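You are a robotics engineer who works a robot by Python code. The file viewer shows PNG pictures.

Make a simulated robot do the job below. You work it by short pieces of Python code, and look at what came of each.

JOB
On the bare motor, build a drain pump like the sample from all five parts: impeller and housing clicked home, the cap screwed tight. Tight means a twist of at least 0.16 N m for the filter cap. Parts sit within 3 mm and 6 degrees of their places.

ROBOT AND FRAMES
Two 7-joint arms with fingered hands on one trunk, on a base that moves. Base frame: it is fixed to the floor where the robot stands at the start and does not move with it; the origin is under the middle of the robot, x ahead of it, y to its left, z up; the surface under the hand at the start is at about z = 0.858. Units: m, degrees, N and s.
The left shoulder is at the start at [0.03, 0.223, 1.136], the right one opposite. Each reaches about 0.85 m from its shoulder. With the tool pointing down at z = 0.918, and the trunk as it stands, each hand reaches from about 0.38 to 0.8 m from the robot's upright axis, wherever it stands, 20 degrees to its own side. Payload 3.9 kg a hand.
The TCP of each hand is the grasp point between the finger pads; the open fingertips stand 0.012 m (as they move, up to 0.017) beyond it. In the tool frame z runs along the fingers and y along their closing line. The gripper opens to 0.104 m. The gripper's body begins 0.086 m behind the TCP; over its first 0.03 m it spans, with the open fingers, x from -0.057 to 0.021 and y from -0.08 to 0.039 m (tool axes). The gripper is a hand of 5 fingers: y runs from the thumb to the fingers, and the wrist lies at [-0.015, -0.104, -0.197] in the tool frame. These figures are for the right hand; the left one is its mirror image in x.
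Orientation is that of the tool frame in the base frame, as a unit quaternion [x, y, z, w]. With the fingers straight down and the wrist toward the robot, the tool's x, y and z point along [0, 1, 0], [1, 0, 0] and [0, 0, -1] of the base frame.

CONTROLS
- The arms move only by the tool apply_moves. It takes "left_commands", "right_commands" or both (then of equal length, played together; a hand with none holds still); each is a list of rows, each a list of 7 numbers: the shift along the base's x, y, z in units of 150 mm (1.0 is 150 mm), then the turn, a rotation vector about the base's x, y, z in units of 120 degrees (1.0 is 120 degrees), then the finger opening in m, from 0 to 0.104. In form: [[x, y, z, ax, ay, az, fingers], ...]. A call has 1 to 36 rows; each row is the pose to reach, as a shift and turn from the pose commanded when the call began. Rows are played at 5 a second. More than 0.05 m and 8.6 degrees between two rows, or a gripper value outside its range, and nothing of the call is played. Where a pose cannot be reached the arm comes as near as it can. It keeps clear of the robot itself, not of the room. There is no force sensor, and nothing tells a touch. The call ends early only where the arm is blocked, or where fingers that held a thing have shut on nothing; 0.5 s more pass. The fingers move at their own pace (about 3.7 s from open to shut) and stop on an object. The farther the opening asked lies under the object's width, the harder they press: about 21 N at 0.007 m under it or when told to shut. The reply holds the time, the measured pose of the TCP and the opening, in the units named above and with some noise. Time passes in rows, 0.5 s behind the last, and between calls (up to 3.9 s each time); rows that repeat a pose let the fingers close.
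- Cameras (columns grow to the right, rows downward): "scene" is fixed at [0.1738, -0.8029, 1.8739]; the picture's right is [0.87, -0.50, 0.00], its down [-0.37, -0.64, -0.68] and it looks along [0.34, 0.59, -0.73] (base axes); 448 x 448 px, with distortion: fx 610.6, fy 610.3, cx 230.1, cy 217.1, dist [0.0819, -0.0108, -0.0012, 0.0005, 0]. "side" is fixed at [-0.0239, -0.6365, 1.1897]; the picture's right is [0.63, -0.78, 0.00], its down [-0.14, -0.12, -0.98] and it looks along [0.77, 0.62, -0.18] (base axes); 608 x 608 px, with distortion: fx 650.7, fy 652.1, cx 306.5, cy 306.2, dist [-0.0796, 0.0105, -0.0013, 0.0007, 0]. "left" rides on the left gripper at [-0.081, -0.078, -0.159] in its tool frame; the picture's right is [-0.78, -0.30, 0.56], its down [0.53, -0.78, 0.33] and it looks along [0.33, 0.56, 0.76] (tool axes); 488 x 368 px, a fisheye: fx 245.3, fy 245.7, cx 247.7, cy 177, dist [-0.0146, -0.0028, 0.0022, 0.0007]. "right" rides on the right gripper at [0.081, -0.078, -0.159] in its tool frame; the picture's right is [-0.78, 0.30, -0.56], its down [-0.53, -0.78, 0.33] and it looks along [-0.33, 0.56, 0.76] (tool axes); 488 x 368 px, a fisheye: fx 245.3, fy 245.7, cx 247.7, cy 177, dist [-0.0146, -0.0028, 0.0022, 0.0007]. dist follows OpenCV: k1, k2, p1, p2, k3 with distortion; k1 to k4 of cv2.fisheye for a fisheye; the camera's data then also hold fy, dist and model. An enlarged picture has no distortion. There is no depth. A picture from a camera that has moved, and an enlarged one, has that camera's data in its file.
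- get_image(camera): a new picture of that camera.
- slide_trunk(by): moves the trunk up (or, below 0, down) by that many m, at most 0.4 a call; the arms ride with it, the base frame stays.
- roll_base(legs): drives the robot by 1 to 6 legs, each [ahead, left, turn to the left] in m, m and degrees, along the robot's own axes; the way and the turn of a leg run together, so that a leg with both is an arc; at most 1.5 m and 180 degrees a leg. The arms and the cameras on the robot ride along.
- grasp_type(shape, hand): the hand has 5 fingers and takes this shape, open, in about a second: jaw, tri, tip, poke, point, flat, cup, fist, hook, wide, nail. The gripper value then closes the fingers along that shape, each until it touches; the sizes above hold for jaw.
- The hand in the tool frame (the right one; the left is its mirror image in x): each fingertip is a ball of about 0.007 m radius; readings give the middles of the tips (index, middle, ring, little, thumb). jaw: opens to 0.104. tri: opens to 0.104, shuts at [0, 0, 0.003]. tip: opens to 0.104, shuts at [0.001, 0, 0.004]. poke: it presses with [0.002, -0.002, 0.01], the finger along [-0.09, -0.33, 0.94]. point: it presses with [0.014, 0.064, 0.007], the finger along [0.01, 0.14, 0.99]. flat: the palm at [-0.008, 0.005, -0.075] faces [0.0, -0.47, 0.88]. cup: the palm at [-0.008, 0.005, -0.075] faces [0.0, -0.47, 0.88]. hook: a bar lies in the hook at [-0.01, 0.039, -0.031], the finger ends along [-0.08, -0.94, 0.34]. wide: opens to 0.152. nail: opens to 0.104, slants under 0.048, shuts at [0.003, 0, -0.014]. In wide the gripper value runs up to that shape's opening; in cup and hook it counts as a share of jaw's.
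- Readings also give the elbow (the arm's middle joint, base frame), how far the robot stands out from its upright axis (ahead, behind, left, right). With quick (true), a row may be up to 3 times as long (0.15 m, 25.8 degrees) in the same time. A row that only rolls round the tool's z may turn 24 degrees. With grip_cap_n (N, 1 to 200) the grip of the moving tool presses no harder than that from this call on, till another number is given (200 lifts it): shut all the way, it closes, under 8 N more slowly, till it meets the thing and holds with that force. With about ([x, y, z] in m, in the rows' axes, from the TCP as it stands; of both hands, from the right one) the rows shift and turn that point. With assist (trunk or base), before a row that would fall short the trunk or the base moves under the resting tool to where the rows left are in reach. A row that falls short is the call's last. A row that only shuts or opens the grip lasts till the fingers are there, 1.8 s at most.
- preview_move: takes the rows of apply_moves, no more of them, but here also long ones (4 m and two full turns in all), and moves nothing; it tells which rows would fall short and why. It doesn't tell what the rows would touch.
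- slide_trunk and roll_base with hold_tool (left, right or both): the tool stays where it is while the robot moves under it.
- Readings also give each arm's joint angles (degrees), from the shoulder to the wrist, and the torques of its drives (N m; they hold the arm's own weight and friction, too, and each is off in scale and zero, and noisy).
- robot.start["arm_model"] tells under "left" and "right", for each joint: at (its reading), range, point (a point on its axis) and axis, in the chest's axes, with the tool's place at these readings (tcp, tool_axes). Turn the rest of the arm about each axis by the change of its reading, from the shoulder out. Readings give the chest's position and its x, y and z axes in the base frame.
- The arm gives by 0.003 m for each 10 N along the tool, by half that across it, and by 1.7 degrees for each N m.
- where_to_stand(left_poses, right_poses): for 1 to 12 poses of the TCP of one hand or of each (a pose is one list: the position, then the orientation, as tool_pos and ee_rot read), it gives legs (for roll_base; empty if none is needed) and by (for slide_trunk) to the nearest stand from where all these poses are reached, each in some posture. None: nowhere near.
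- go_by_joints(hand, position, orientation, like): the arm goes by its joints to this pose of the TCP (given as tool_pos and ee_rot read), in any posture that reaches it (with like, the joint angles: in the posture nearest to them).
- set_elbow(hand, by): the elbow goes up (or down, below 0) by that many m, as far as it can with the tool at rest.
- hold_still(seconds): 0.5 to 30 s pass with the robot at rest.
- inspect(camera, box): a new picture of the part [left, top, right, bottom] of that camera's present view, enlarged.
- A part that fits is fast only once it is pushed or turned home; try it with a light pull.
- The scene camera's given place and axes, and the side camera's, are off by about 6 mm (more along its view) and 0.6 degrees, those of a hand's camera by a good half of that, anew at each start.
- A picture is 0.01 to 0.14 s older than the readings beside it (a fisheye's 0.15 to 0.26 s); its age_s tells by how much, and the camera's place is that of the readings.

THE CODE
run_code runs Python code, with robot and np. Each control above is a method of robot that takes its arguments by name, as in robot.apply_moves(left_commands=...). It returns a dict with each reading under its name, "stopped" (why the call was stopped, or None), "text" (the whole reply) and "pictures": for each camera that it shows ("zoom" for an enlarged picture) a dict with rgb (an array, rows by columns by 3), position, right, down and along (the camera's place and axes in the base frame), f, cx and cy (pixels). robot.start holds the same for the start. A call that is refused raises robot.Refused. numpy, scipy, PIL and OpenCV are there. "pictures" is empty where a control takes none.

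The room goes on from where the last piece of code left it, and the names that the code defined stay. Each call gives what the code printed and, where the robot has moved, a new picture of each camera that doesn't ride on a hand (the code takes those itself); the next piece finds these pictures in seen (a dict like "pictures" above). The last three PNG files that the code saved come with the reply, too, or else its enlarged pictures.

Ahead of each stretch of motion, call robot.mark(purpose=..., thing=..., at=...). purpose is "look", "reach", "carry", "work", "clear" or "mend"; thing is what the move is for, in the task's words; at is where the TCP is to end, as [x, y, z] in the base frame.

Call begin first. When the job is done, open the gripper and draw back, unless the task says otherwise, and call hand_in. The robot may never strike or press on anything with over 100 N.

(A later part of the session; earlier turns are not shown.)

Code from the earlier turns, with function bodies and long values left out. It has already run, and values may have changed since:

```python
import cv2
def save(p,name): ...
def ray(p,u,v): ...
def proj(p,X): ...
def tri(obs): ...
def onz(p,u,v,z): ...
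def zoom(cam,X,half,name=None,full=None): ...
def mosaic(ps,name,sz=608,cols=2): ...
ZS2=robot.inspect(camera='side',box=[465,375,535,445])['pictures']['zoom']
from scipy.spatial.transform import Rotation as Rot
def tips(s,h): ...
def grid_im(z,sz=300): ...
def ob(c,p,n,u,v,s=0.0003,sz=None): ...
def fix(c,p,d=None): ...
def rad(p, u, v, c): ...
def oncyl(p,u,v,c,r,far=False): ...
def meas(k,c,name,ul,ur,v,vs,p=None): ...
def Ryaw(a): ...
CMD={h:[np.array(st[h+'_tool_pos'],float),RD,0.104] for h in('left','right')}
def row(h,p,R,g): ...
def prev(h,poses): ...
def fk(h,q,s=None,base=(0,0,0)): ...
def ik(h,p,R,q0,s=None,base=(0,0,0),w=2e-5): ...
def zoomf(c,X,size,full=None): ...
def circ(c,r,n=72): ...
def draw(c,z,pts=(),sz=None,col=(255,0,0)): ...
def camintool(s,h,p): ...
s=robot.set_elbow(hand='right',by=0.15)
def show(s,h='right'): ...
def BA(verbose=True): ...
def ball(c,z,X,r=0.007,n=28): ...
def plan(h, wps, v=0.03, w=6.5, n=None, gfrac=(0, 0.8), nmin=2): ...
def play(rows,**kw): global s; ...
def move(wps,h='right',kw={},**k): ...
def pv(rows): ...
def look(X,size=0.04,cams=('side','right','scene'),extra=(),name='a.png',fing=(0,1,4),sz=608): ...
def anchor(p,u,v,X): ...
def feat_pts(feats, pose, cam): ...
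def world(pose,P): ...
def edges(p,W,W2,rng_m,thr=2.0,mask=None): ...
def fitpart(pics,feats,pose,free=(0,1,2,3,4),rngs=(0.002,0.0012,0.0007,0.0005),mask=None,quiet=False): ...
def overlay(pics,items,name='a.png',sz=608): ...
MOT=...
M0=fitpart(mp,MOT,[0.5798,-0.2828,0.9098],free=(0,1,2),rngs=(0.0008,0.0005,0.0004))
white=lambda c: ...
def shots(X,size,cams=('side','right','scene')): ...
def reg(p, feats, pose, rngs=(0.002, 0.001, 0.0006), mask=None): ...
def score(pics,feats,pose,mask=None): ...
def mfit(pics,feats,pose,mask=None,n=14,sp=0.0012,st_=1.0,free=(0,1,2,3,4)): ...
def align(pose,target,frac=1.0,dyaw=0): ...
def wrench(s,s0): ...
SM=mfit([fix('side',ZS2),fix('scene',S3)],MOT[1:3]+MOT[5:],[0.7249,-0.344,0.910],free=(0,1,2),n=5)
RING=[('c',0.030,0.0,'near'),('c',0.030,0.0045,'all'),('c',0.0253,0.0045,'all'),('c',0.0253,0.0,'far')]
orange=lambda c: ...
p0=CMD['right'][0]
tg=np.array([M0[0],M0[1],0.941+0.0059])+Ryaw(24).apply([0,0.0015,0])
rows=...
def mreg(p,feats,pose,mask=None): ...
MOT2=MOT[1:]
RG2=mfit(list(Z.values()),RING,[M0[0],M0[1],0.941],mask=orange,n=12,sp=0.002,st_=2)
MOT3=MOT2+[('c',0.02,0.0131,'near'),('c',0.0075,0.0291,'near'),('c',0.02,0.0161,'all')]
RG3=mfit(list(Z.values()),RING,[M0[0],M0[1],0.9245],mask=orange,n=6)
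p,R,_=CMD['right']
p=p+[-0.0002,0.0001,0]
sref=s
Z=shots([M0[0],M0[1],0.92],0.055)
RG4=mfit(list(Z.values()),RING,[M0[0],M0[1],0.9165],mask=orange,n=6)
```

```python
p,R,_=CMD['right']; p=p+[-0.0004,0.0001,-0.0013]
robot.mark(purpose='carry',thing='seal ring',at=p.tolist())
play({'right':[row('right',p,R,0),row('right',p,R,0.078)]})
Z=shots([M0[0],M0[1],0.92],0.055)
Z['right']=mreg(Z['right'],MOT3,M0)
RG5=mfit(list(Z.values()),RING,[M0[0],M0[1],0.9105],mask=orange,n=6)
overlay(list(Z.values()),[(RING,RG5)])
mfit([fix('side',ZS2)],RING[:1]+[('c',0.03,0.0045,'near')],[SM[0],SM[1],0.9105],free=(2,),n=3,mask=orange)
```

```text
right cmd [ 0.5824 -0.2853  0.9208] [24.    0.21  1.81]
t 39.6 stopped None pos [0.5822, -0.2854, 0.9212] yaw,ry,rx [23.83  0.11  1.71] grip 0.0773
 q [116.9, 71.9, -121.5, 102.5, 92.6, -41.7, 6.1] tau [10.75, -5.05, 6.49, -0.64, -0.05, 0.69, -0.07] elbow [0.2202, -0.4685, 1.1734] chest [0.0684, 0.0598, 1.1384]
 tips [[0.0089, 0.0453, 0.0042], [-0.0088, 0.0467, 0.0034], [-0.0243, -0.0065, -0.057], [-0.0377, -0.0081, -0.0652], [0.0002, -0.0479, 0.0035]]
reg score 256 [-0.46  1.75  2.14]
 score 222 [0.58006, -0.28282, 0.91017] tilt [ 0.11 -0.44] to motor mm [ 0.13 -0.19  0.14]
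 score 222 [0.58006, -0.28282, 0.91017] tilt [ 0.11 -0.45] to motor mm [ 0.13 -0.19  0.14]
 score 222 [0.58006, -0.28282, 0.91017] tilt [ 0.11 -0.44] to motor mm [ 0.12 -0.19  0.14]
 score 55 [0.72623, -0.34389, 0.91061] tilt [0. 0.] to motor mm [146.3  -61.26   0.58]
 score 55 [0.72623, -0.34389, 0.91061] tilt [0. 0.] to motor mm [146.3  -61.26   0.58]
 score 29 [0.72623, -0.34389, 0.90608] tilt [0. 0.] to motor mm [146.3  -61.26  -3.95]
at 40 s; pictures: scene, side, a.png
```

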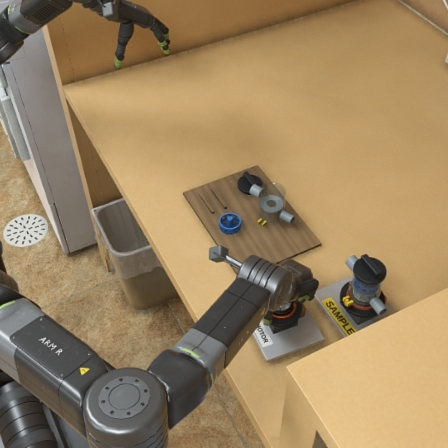

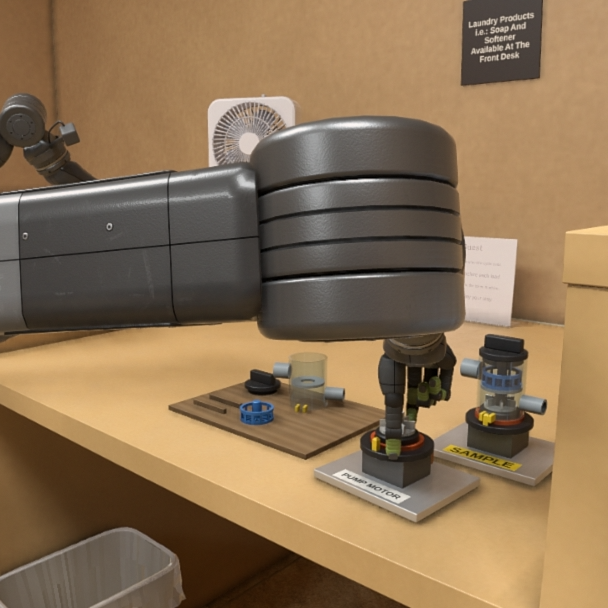

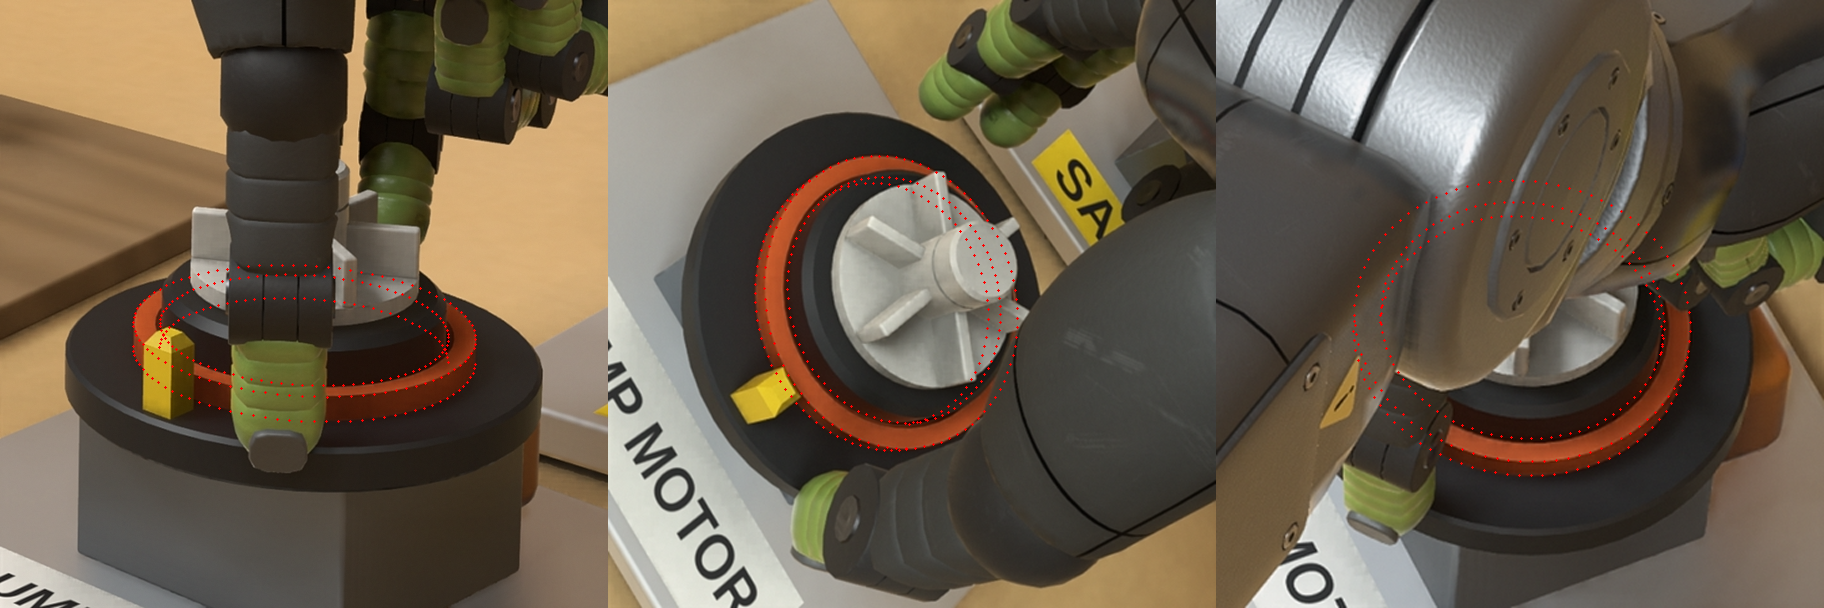

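```python
HOU=[('c',0.0293,0.074,'all'),('c',0.0254,0.074,'all'),('c',0.0254,0.037,'all'),('c',0.0254,0.033,'near'),('c',0.011,0.037,'all'),('s',0.0293,0.003,0.07,30),('c',0.0293,0.0,'near')]
hp=list(shots([0.7143,-0.0457,0.903],0.06,('side','scene')).values())
H0=mfit(hp,HOU,[0.7143,-0.0457,0.8666],n=4,sp=0.0005)
overlay(hp,[(HOU,H0)],'b.png')
p,R,_=CMD['right']
gp=np.array([H0[0],H0[1],0.931])+Ryaw(30).apply([0,0.0015,0])
rows={'right':plan('right',[(p+[0,0.002,0.042],24,0.08),([0.63,-0.18,0.99],27,None),(gp+[-0.008,-0.012,0.05],30,None),(gp+[0,0,0.024],30,None),(gp,30,None)],v=0.03)}
if pv(rows):
    robot.mark(purpose='reach',thing='housing',at=gp.tolist())
    play(rows,grip_cap_n=200)
Zr=look(H0[:3]+[0,0,0.055],0.065)
```

```text
score 694 [0.71445, -0.04552, 0.86659] tilt [ 0.19 -0.26] to motor mm [134.52 237.1  -43.45]
 score 694 [0.71444, -0.04552, 0.86659] tilt [ 0.19 -0.25] to motor mm [134.5  237.11 -43.45]
 score 692 [0.71446, -0.04553, 0.86659] tilt [ 0.18 -0.28] to motor mm [134.53 237.1  -43.44]
['every row is in reach']
right cmd [ 0.7157 -0.0448  0.931 ] [30.  0. -0.]
t 44.1 stopped None pos [0.7152, -0.0451, 0.9318] yaw,ry,rx [30.16  0.21 -0.14] grip 0.078
 q [107.7, 27.2, -114.6, 74.7, 95.2, -40.6, 19.2] tau [17.54, -0.72, 5.73, -1.87, -0.18, 0.7, -0.06] elbow [0.4023, -0.2947, 1.1961] chest [0.0706, 0.0606, 1.1367]
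 tips [[0.0089, 0.0475, 0.0039], [-0.0088, 0.0467, 0.0034], [-0.0249, -0.0072, -0.0546], [-0.0361, -0.0086, -0.0621], [0.0002, -0.0479, 0.0035]]
at 44 s; pictures: scene, side, b.png, a.png
```

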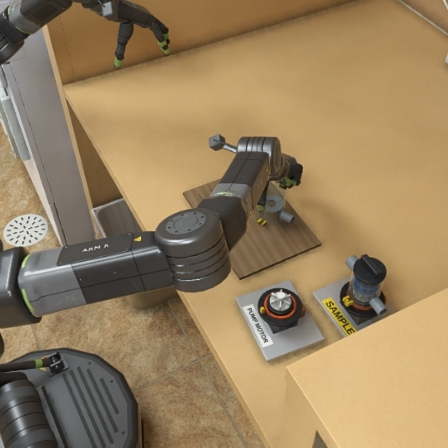

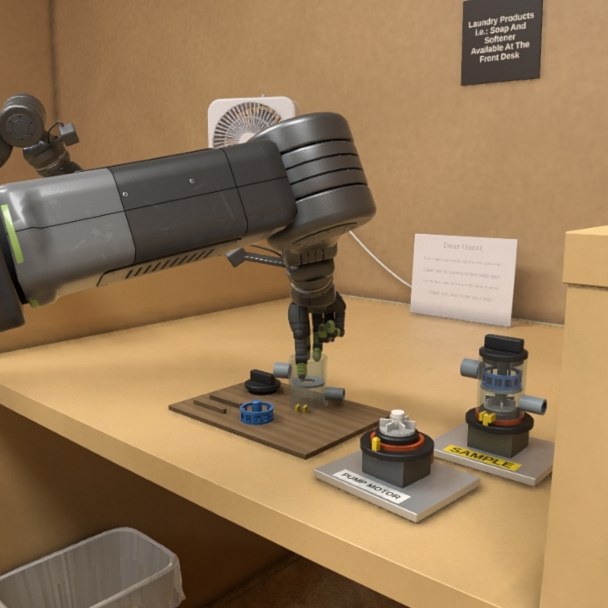

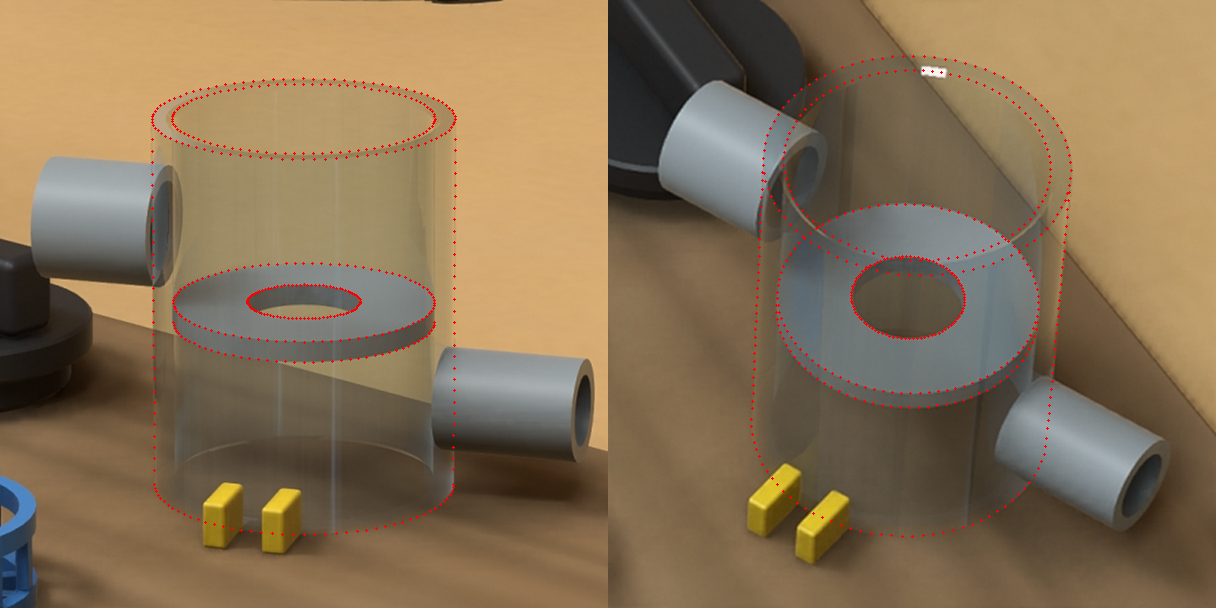

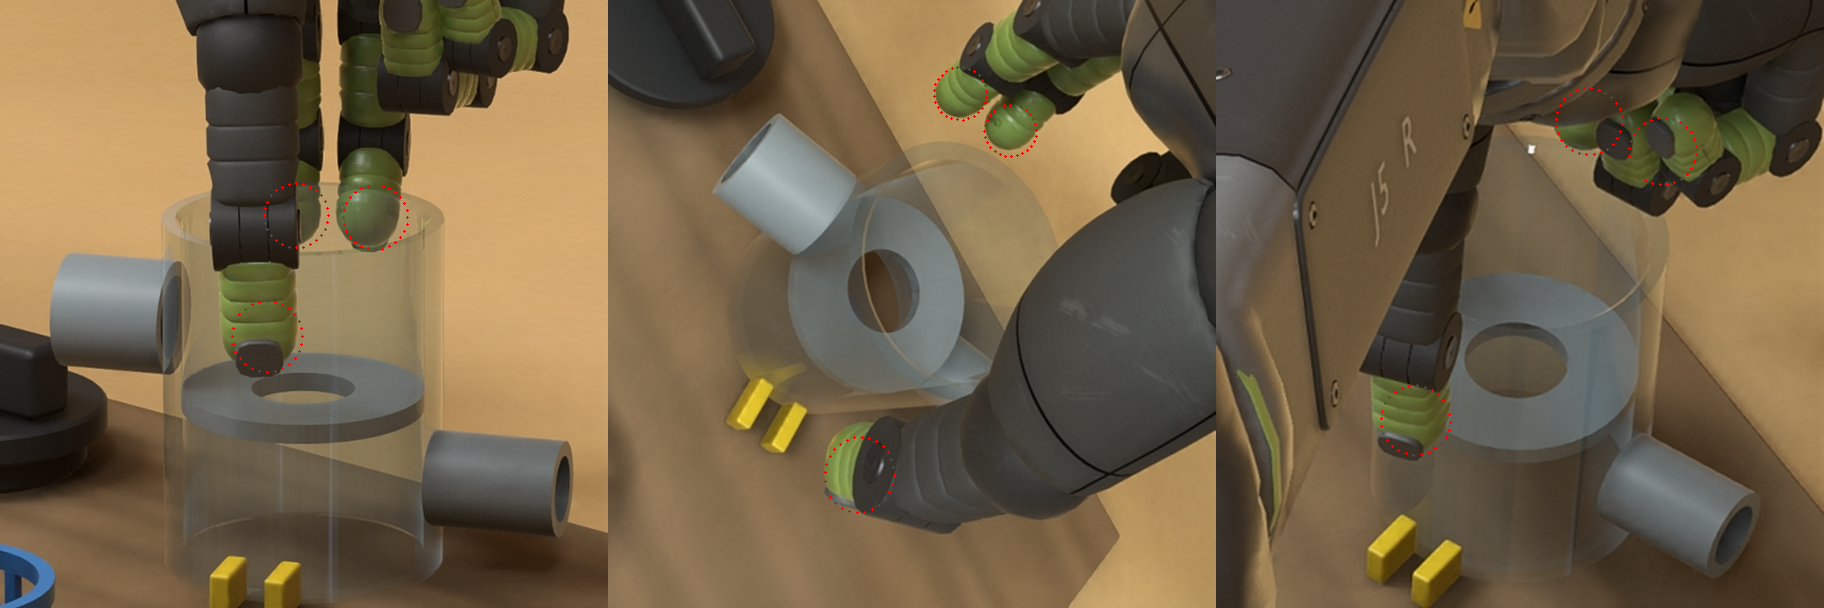

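```python
gp=CMD['right'][0]+Ryaw(30).apply([-0.0006,0.0008,0.002])
robot.mark(purpose='reach',thing='housing',at=gp.tolist())
r1=row('right',gp,Ryaw(30),0.070)
play({'right':[r1,r1[:6]+[0.0],r1[:6]+[0.0]]})
Z=shots(H0[:3]+[0,0,0.04],0.06)
H1=mfit([Z['side'],Z['scene']],HOU,H0,n=8)
overlay(list(Z.values()),[(HOU,H1)])
```

```text
right cmd [ 0.7167 -0.0449  0.929 ] [30.  0. -0.]
t 46.6 stopped None pos [0.7166, -0.0456, 0.9297] yaw,ry,rx [30.1   0.21 -0.14] grip 0.0478
 q [107.4, 27.1, -114.5, 74.4, 95.2, -40.4, 19.0] tau [18.16, -1.02, 5.84, -1.94, -0.17, 0.65, -0.06] elbow [0.4036, -0.2939, 1.1954] chest [0.0707, 0.0607, 1.1367]
 tips [[0.0092, 0.028, 0.0047], [-0.0094, 0.0289, 0.0037], [-0.0252, -0.0075, -0.0622], [-0.036, -0.007, -0.068], [-0.0001, -0.037, 0.003]]
 score 568 [0.71408, -0.04566, 0.86661] tilt [ 0.21 -0.23] to motor mm [134.15 236.97 -43.42]
 score 567 [0.71407, -0.04565, 0.86661] tilt [ 0.22 -0.22] to motor mm [134.14 236.98 -43.42]
 score 567 [0.71408, -0.04566, 0.86661] tilt [ 0.21 -0.24] to motor mm [134.15 236.97 -43.42]
at 47 s; pictures: scene, side, a.png
```

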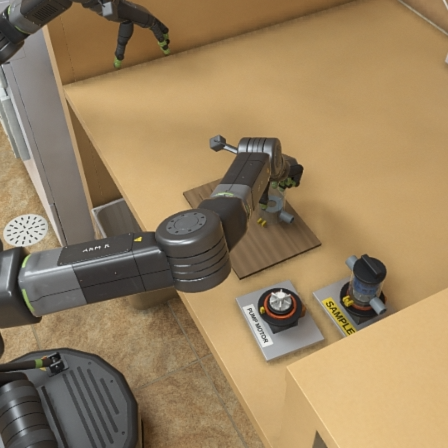

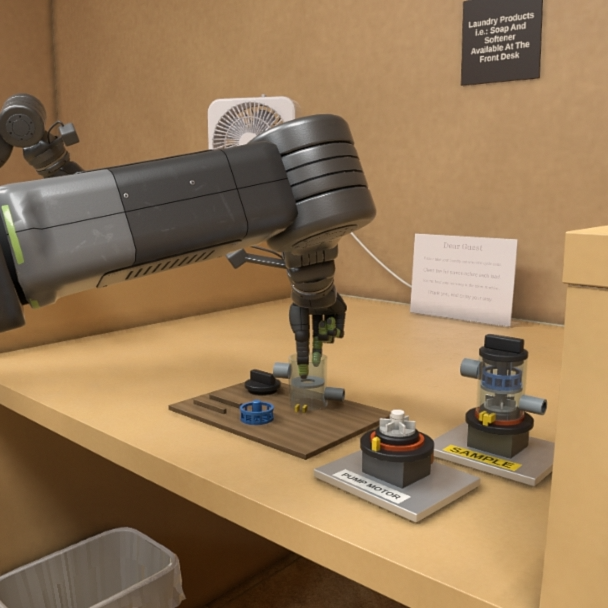

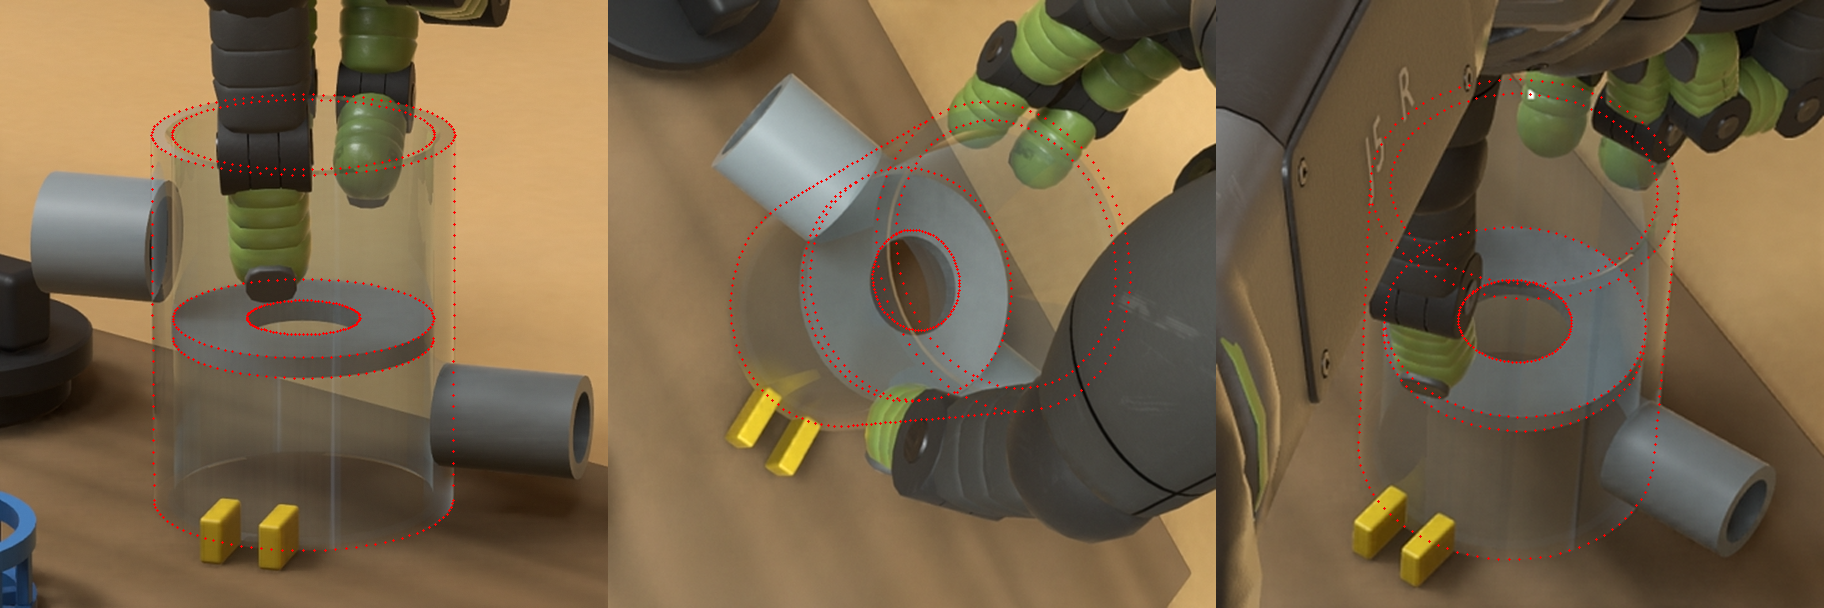

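```python
p0=CMD['right'][0]
Hc=H1.copy();Hc[3:]=0
tg,R=align(Hc,[M0[0],M0[1],0.942],dyaw=-29.2)
rows={'right':plan('right',[(p0+[-0.002,-0.004,0.04],29,None),([0.665,-0.135,1.017],17,None),(tg+[0.012,0.024,0.023],3,None),(tg+[0,0,0.012],R,None),(tg,R,None)],v=0.025)}
if pv(rows):
    robot.mark(purpose='carry',thing='housing',at=(tg-[0,0,0.027]).tolist())
    play(rows)
Z=shots([M0[0],M0[1],0.96],0.07)
MOT4=[('c',0.042,-0.0008,'near'),('c',0.042,-0.0073,'near'),('s',0.042,-0.0065,-0.0015),('c',0.0415,-0.0002,'far'),('c',0.03,0.0,'near'),('c',0.03,0.0046,'near')]
H2=mfit([Z['side'],Z['scene']],HOU,[M0[0],M0[1],0.942],n=14,sp=0.002,st_=1.5)
Z['right']=mreg(Z['right'],MOT4,M0)
overlay(list(Z.values()),[(HOU,H2),(MOT4,M0)])
```

```text
['every row is in reach']
right cmd [ 0.5826 -0.2833  1.0044] [ 0.8  0.  -0. ]
t 51.3 stopped None pos [0.5853, -0.2824, 1.0039] yaw,ry,rx [ 0.89  0.32 -0.16] grip 0.0475
 q [130.4, 68.5, -122.2, 108.6, 78.6, -59.2, 42.6] tau [10.43, -6.66, 7.1, -1.39, -0.47, 0.56, 0.03] elbow [0.2249, -0.4621, 1.2094] chest [0.0696, 0.0589, 1.1383]
 tips [[0.0092, 0.028, 0.0047], [-0.0094, 0.0289, 0.0037], [-0.0254, -0.0046, -0.067], [-0.0369, -0.0057, -0.0715], [-0.0001, -0.037, 0.003]]
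 score 546 [0.58103, -0.28269, 0.94011] tilt [-0.2  -0.15] to motor mm [ 1.1  -0.06 30.07]
 score 545 [0.58106, -0.2827, 0.9401] tilt [-0.23 -0.2 ] to motor mm [ 1.13 -0.07 30.06]
 score 545 [0.58105, -0.28271, 0.9401] tilt [-0.25 -0.19] to motor mm [ 1.12 -0.08 30.06]
reg score 163 [-1.75  0.15  2.7 ]
at 51 s; pictures: scene, side, a.png
```

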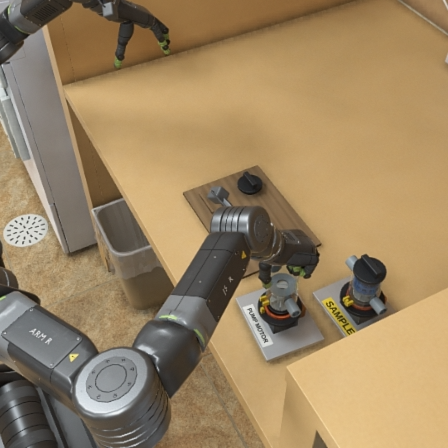

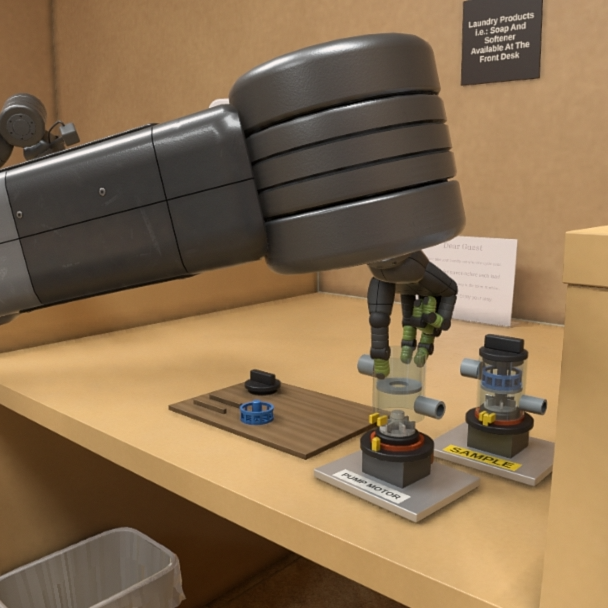

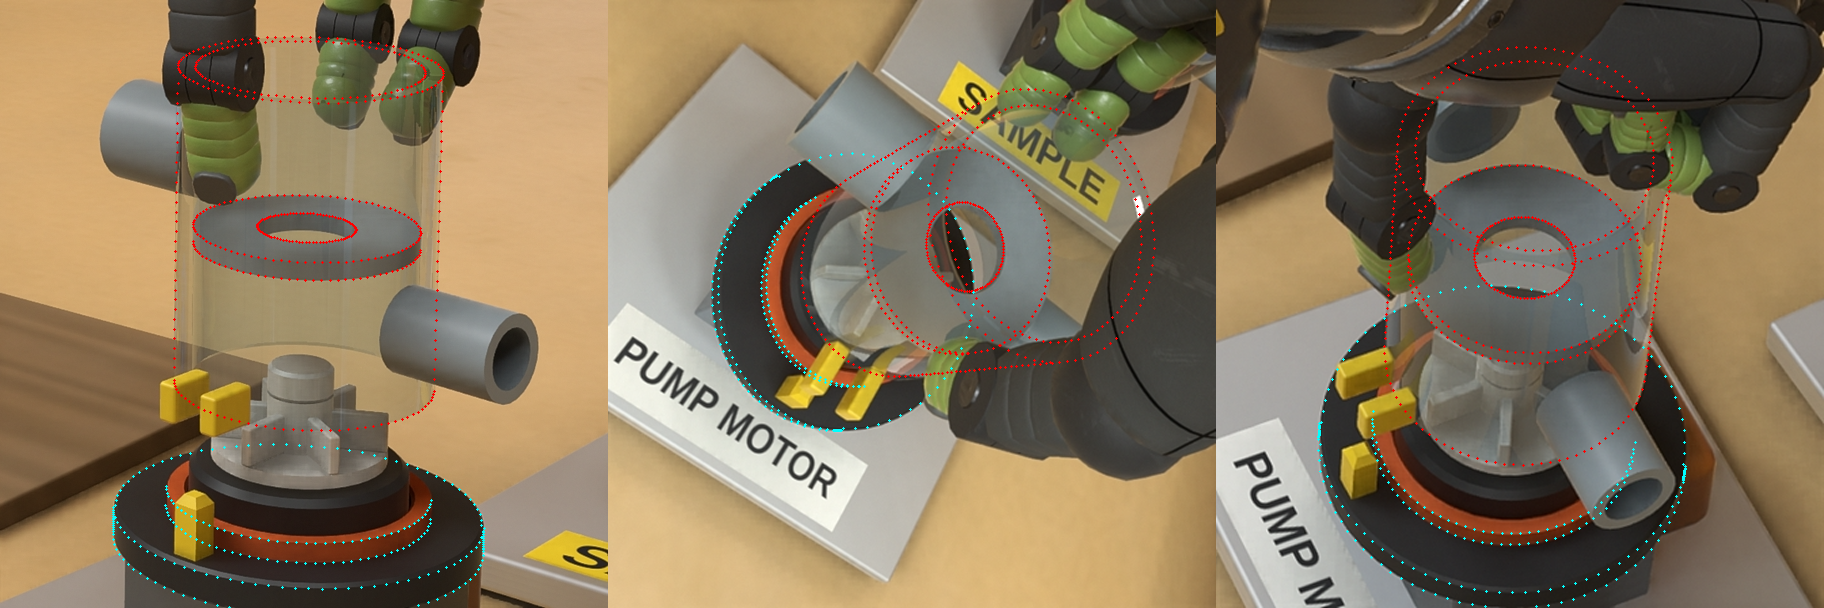

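```python
import itertools
def ymask(p):
    c=np.asarray(p['rgb'],float); return (c[...,2]<0.36*c[...,1])&(c[...,1]>0.66*c[...,0])&(c[...,0]>80)
def boxmask(p,pose,ang,boxes,ss=4):
    H,W=p['rgb'].shape[:2]; m=np.zeros((H,W),np.uint8); Rz=Rot.from_euler('z',ang,degrees=True)
    for b in boxes:
        P=np.array(list(itertools.product(*b))); uv=proj(p,world(pose,Rz.apply(P)))-0.5
        cv2.fillConvexPoly(m,cv2.convexHull(np.round(uv*16).astype(np.int32)),1,shift=4)
    return m>0
LUG=[((0.0293,0.0402),(sg*0.0039,sg*0.0078),(0.002,0.010)) for sg in(1,-1)]
PIN=[((0.0338,0.0397),(-0.003,0.003),(0.0,0.0125))]
def fityaw(pics,pose,boxes,a0):
    out=[]
    for p in pics:
        y=ymask(p); A=np.arange(a0-8,a0+8,0.2); sc=[]
        for a in A: m=boxmask(p,pose,a,boxes); sc.append((m&y).sum()/m.sum())
        sc=np.convolve(sc,np.ones(3)/3,'same'); out.append((round(A[np.argmax(sc)],1),round(max(sc),2)))
    return out
print('start',fityaw(hp,H0,LUG,202))
print('pin',fityaw([Z['side'],Z['scene']],M0,PIN,172))
print('lug',fityaw([Z['side'],Z['scene']],H2,LUG,172))
```

```text
start [(np.float64(202.4), np.float64(0.84)), (np.float64(203.2), np.float64(0.9))]
pin [(np.float64(172.6), np.float64(0.86)), (np.float64(172.2), np.float64(0.78))]
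lug [(np.float64(173.0), np.float64(0.85)), (np.float64(173.6), np.float64(0.91))]
at 51 s; pictures: none, as the robot has not moved
```

```python
p,R=align(H2,[M0[0],M0[1],0.9242],frac=0.5,dyaw=-0.7)
robot.mark(purpose='carry',thing='housing',at=(p-[0,0,0.0095]).tolist())
move([(p+[0,0,0.010],R,None),(p,R,None)],n=5,w=30)
def hmeas(z):
    global Z
    Z=shots([M0[0],M0[1],0.945],0.065)
    H=mfit([Z['side'],Z['scene']],HOU,[M0[0],M0[1],z],n=6,sp=0.001,st_=0.7)
    print('lug',fityaw([Z['side'],Z['scene']],H,LUG,172))
    Z['right']=mreg(Z['right'],MOT4,M0)
    overlay(list(Z.values()),[(HOU,H)]); return H
H3=hmeas(0.9242)
```

```text
right cmd [ 0.5816 -0.2833  0.9885] [0.1  0.07 0.1 ]
t 52.7 stopped None pos [0.5817, -0.2837, 0.9867] yaw,ry,rx [-0.08  0.16  0.  ] grip 0.0475
 q [128.7, 69.3, -122.7, 109.9, 75.9, -57.9, 45.0] tau [10.7, -5.76, 6.68, -1.38, -0.49, 0.67, -0.1] elbow [0.2213, -0.4635, 1.2014] chest [0.0695, 0.0588, 1.1383]
 tips [[0.0092, 0.028, 0.0047], [-0.0094, 0.0289, 0.0037], [-0.0254, -0.0046, -0.067], [-0.0369, -0.0057, -0.0715], [-0.0001, -0.037, 0.003]]
 score 535 [0.57871, -0.28203, 0.92452] tilt [ 0.09 -0.34] to motor mm [-1.22  0.6  14.49]
 score 534 [0.57871, -0.28203, 0.92453] tilt [ 0.09 -0.34] to motor mm [-1.22  0.6  14.49]
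 score 533 [0.57873, -0.28205, 0.92452] tilt [ 0.06 -0.38] to motor mm [-1.2   0.57 14.49]
lug [(np.float64(172.2), np.float64(0.87)), (np.float64(173.4), np.float64(0.94))]
reg score 164 [-0.61  1.91  2.35]
at 53 s; pictures: scene, side, a.png
```

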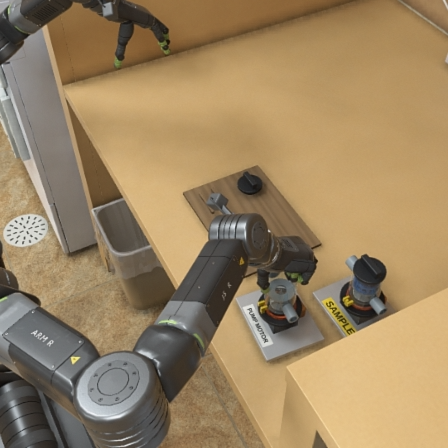

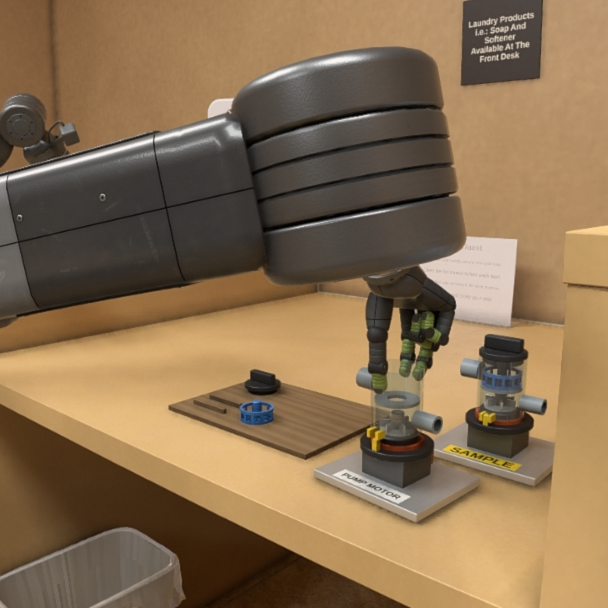

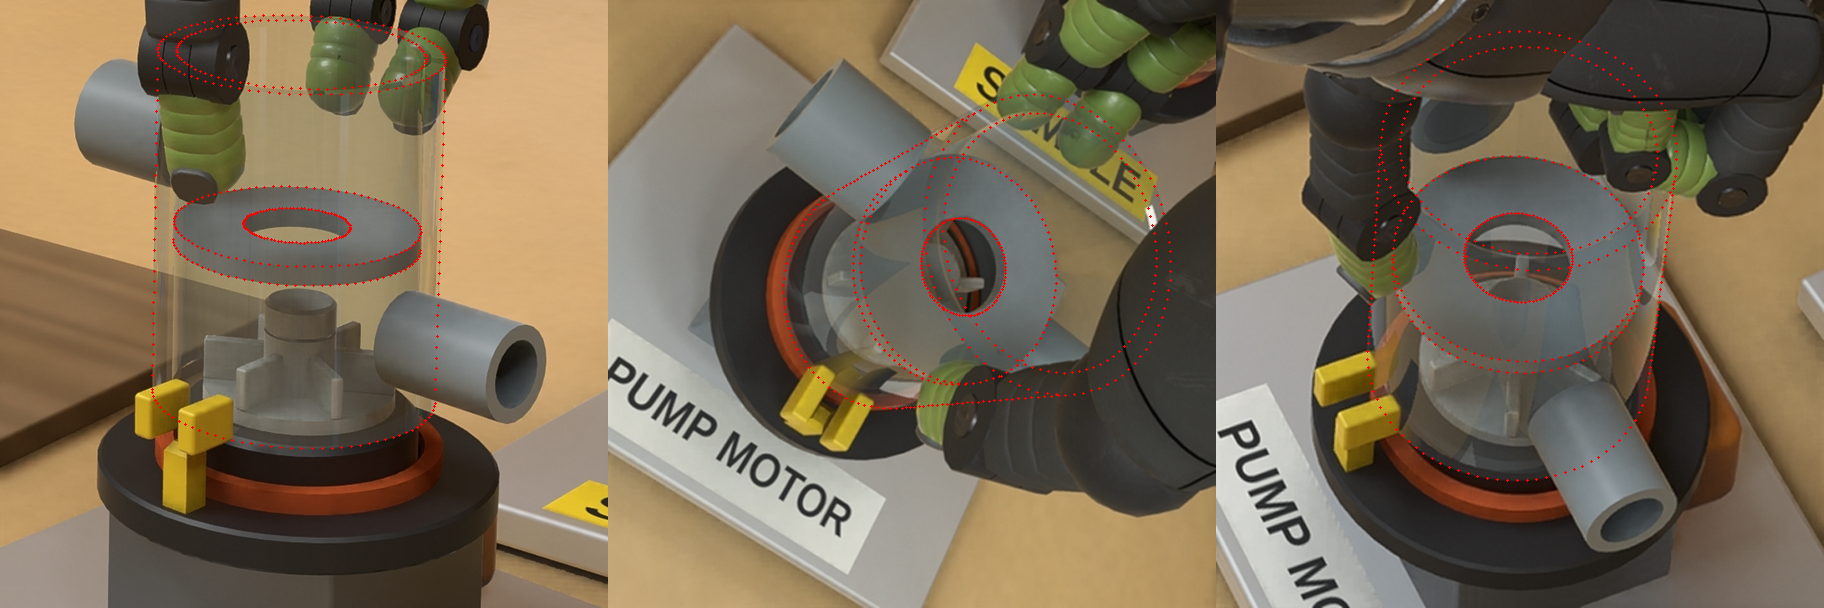

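```python
p,R,_=CMD['right']; p=p+[0.0011,-0.0006,0]
robot.mark(purpose='carry',thing='housing',at=(p-[0,0,0.009]).tolist())
sref=s
play({'right':[row('right',p-[0,0,d],R,0) for d in(0.0005,0.002,0.0045,0.007,0.009)]})
wrench(s,sref)
H4=hmeas(0.9165)
```

```text
right cmd [ 0.5827 -0.2839  0.9795] [0.1  0.07 0.1 ]
t 54.0 stopped None pos [0.5816, -0.2833, 0.9789] yaw,ry,rx [-0.08  0.16  0.16] grip 0.0475
 q [127.6, 69.4, -122.9, 109.9, 74.9, -56.9, 45.5] tau [11.16, -5.58, 6.5, -0.67, -0.4, 0.39, -0.01] elbow [0.225, -0.4618, 1.1977] chest [0.0697, 0.0589, 1.1383]
 tips [[0.0092, 0.028, 0.0047], [-0.0094, 0.0289, 0.0037], [-0.0254, -0.0046, -0.067], [-0.0369, -0.0057, -0.0715], [-0.0001, -0.037, 0.003]]
dtau [ 0.46  0.18 -0.18  0.71  0.09 -0.28  0.09] force by hand [-2.1 -0.3  1.1]
 score 517 [0.57921, -0.28316, 0.91678] tilt [ 0.21 -0.32] to motor mm [-0.72 -0.53  6.75]
 score 516 [0.5792, -0.28316, 0.91679] tilt [ 0.2  -0.31] to motor mm [-0.73 -0.53  6.75]
 score 515 [0.57921, -0.28316, 0.91678] tilt [ 0.2  -0.32] to motor mm [-0.72 -0.53  6.75]
lug [(np.float64(172.6), np.float64(0.84)), (np.float64(173.0), np.float64(0.87))]
reg score 157 [-1.25  2.05  3.96]
at 54 s; pictures: scene, side, a.png
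```

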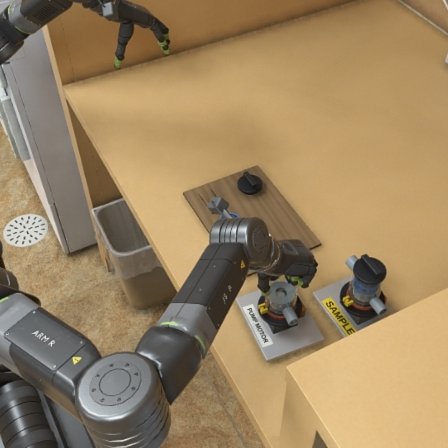

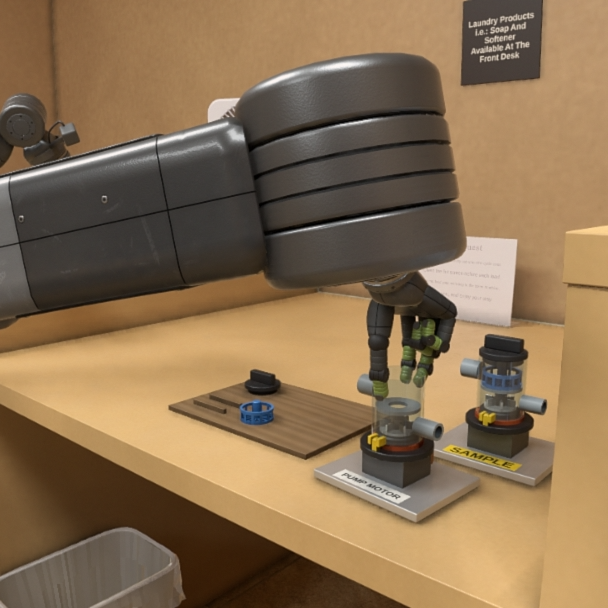

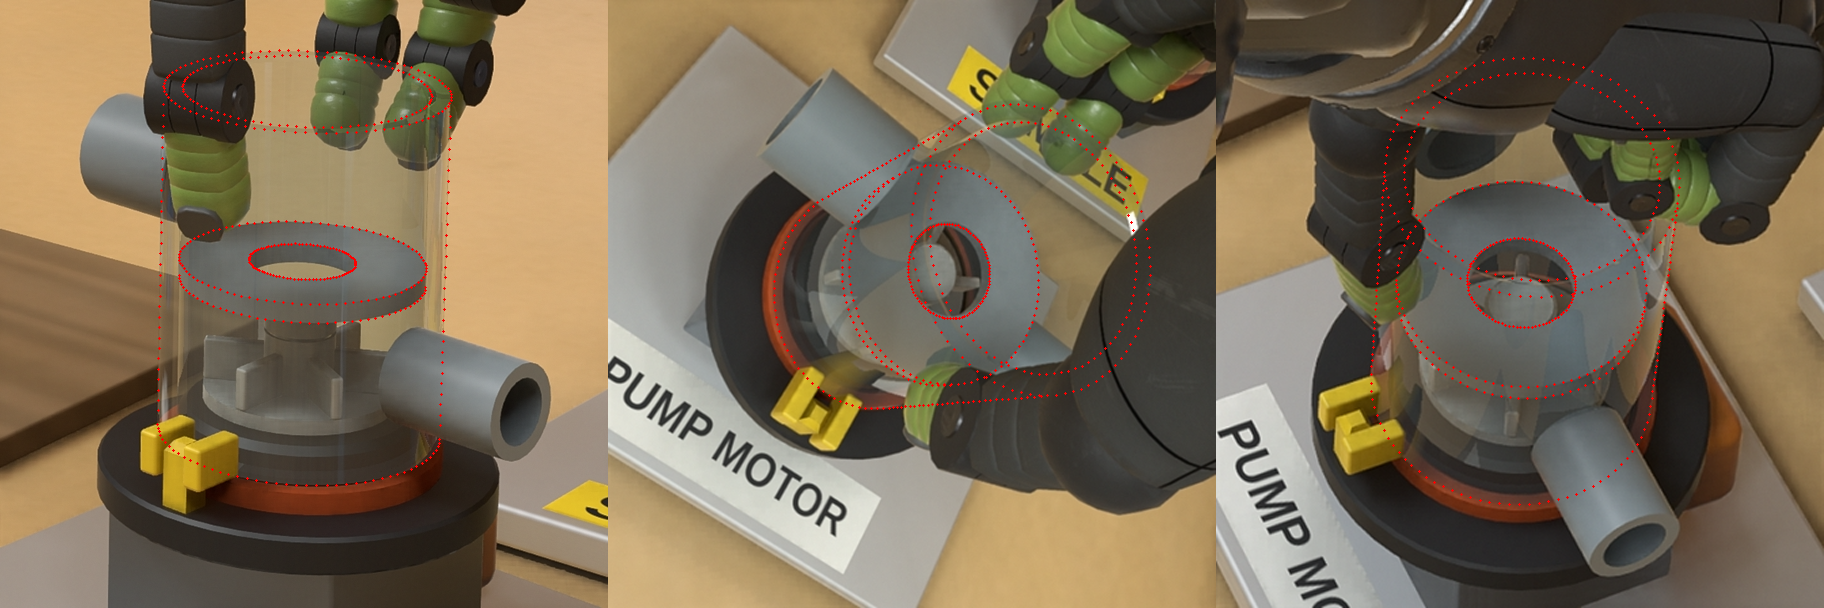

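```python
sp_=list(shots([SM[0],SM[1],0.96],0.065,('side','scene')).values())
SH=mfit(sp_[:1],[('c',0.0254,0.037,'near'),('c',0.0254,0.033,'near'),('c',0.0293,0.0,'near')],[SM[0],SM[1],0.9153],free=(2,),n=3,sp=0.0005)
print('sample housing over flange',(SH[2]-SM[2])*1000)
p,R,_=CMD['right']; p=p+[0.0004,0.0003,0]
robot.mark(purpose='work',thing='housing',at=(p-[0,0,0.010]).tolist())
play({'right':[row('right',p-[0,0,d],R,0) for d in(0.0015,0.004,0.0065,0.0085,0.010)]})
wrench(s,sref)
H5=hmeas(0.915)
```

```text
score 100 [0.72623, -0.34389, 0.91502] tilt [0. 0.] to motor mm [146.3  -61.26   4.99]
 score 100 [0.72623, -0.34389, 0.91502] tilt [0. 0.] to motor mm [146.3  -61.26   4.99]
 score 100 [0.72623, -0.34389, 0.91502] tilt [0. 0.] to motor mm [146.3  -61.26   4.99]
sample housing over flange 4.58607851194659
right cmd [ 0.5831 -0.2836  0.9695] [0.1  0.07 0.1 ]
t 55.2 stopped None pos [0.5832, -0.2845, 0.977] yaw,ry,rx [ 0.   -0.08  0.24] grip 0.0475
 q [126.9, 69.2, -122.7, 109.6, 74.5, -56.4, 45.7] tau [5.93, -6.27, 3.0, 0.56, 0.12, 0.28, 0.0] elbow [0.2247, -0.4663, 1.1999] chest [0.068, 0.0597, 1.138]
 tips [[0.0092, 0.028, 0.0047], [-0.0083, 0.0281, 0.0032], [-0.0254, -0.0046, -0.067], [-0.0369, -0.0057, -0.0715], [0.0001, -0.0376, 0.0038]]
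dtau [-4.77 -0.51 -3.68  1.94  0.61 -0.39  0.1 ] force by hand [  1.3   2.2 -10.4]
 score 496 [0.57977, -0.28278, 0.91503] tilt [ 0.27 -0.12] to motor mm [-0.16 -0.15  4.99]
 score 496 [0.57976, -0.28279, 0.91503] tilt [ 0.26 -0.11] to motor mm [-0.17 -0.16  4.99]
 score 495 [0.57984, -0.28289, 0.91502] tilt [ 0.05 -0.22] to motor mm [-0.1  -0.26  4.99]
lug [(np.float64(172.6), np.float64(0.84)), (np.float64(173.0), np.float64(0.87))]
reg score 151 [-0.77  1.63  2.67]
at 55 s; pictures: scene, side, a.png
```

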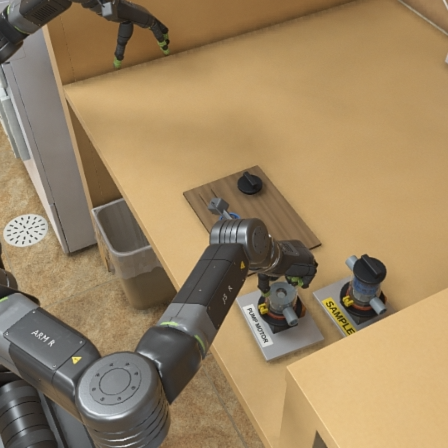

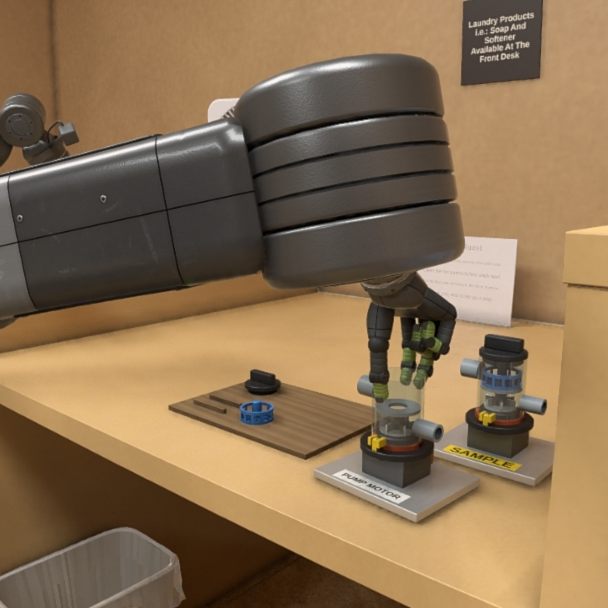

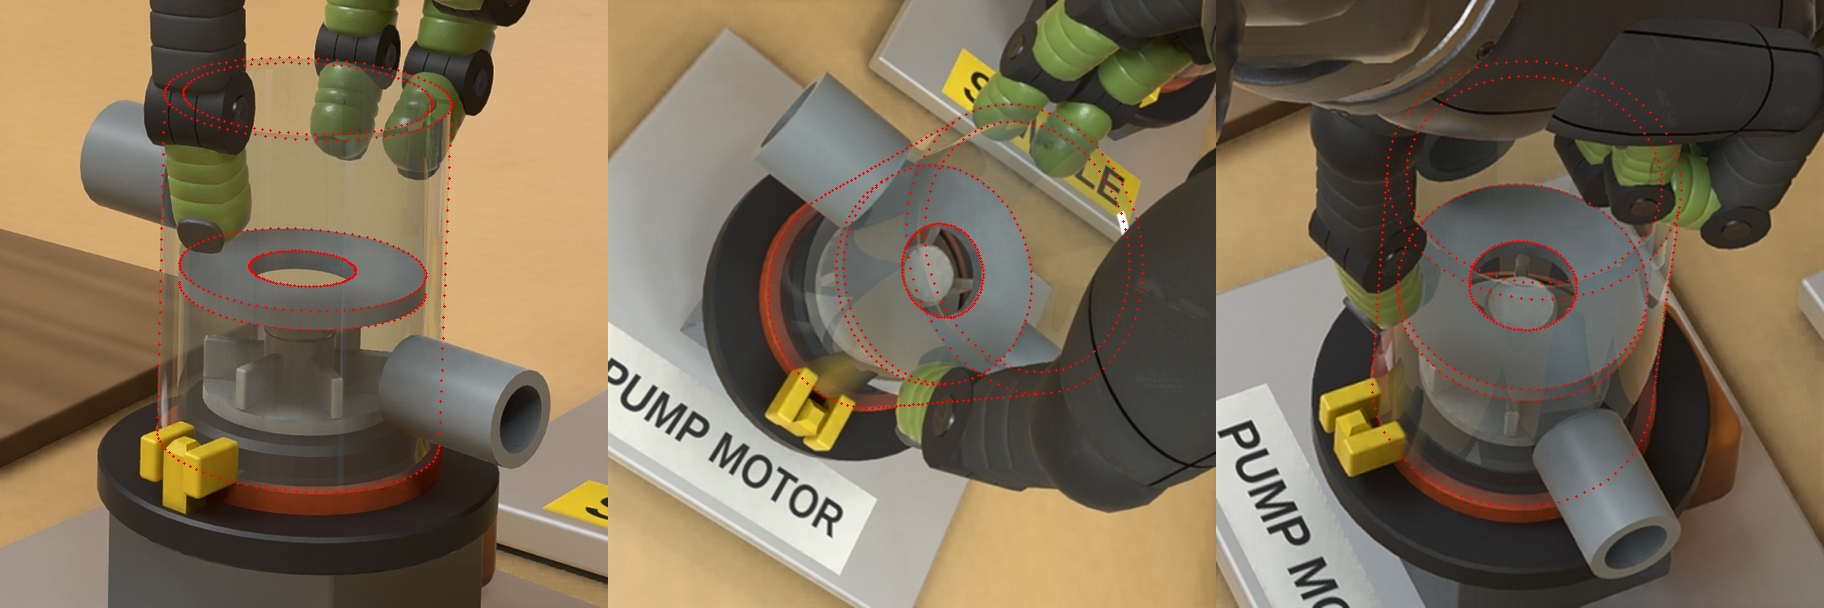

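```python
p,R,_=CMD['right']
robot.mark(purpose='work',thing='housing',at=(p+[0,0,0.012]).tolist())
play({'right':[row('right',p+[0,0,d],R,0) for d in(-0.002,-0.0035,-0.002,0.003,0.008,0.0105,0.012)]})
wrench(s,sref)
H6=hmeas(0.9155)
mfit([Z['side'],Z['scene']],MOT4,M0,n=2,free=(0,1,2))
```

```text
right cmd [ 0.5831 -0.2836  0.9815] [0.1  0.07 0.1 ]
t 56.9 stopped None pos [0.5833, -0.2832, 0.9793] yaw,ry,rx [0.08 0.41 0.24] grip 0.0472
 q [127.0, 69.3, -122.1, 109.6, 75.1, -57.2, 45.2] tau [14.84, -5.87, 9.46, -1.73, -1.02, 1.01, 0.0] elbow [0.2235, -0.4626, 1.1978] chest [0.0698, 0.0587, 1.137]
 tips [[0.0092, 0.028, 0.0047], [-0.0083, 0.0281, 0.0032], [-0.0254, -0.0046, -0.067], [-0.0369, -0.0057, -0.0715], [0.0007, -0.039, 0.0034]]
dtau [ 4.14 -0.11  2.78 -0.35 -0.53  0.34  0.1 ] force by hand [-1.  -1.2  8.3]
 score 498 [0.57978, -0.28276, 0.91502] tilt [ 0.28 -0.11] to motor mm [-0.16 -0.14  4.99]
 score 496 [0.57979, -0.28278, 0.91503] tilt [ 0.27 -0.12] to motor mm [-0.15 -0.15  4.99]
 score 494 [0.57979, -0.28279, 0.91502] tilt [ 0.25 -0.12] to motor mm [-0.15 -0.16  4.99]
lug [(np.float64(173.0), np.float64(0.83)), (np.float64(173.2), np.float64(0.87))]
reg score 145 [-1.62  1.93  2.44]
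 score 303 [0.57994, -0.28277, 0.91021] tilt [0. 0.] to motor mm [ 0.01 -0.14  0.17]
 score 214 [0.57922, -0.28348, 0.91189] tilt [0. 0.] to motor mm [-0.71 -0.85  1.85]
at 57 s; pictures: scene, side, a.png
```

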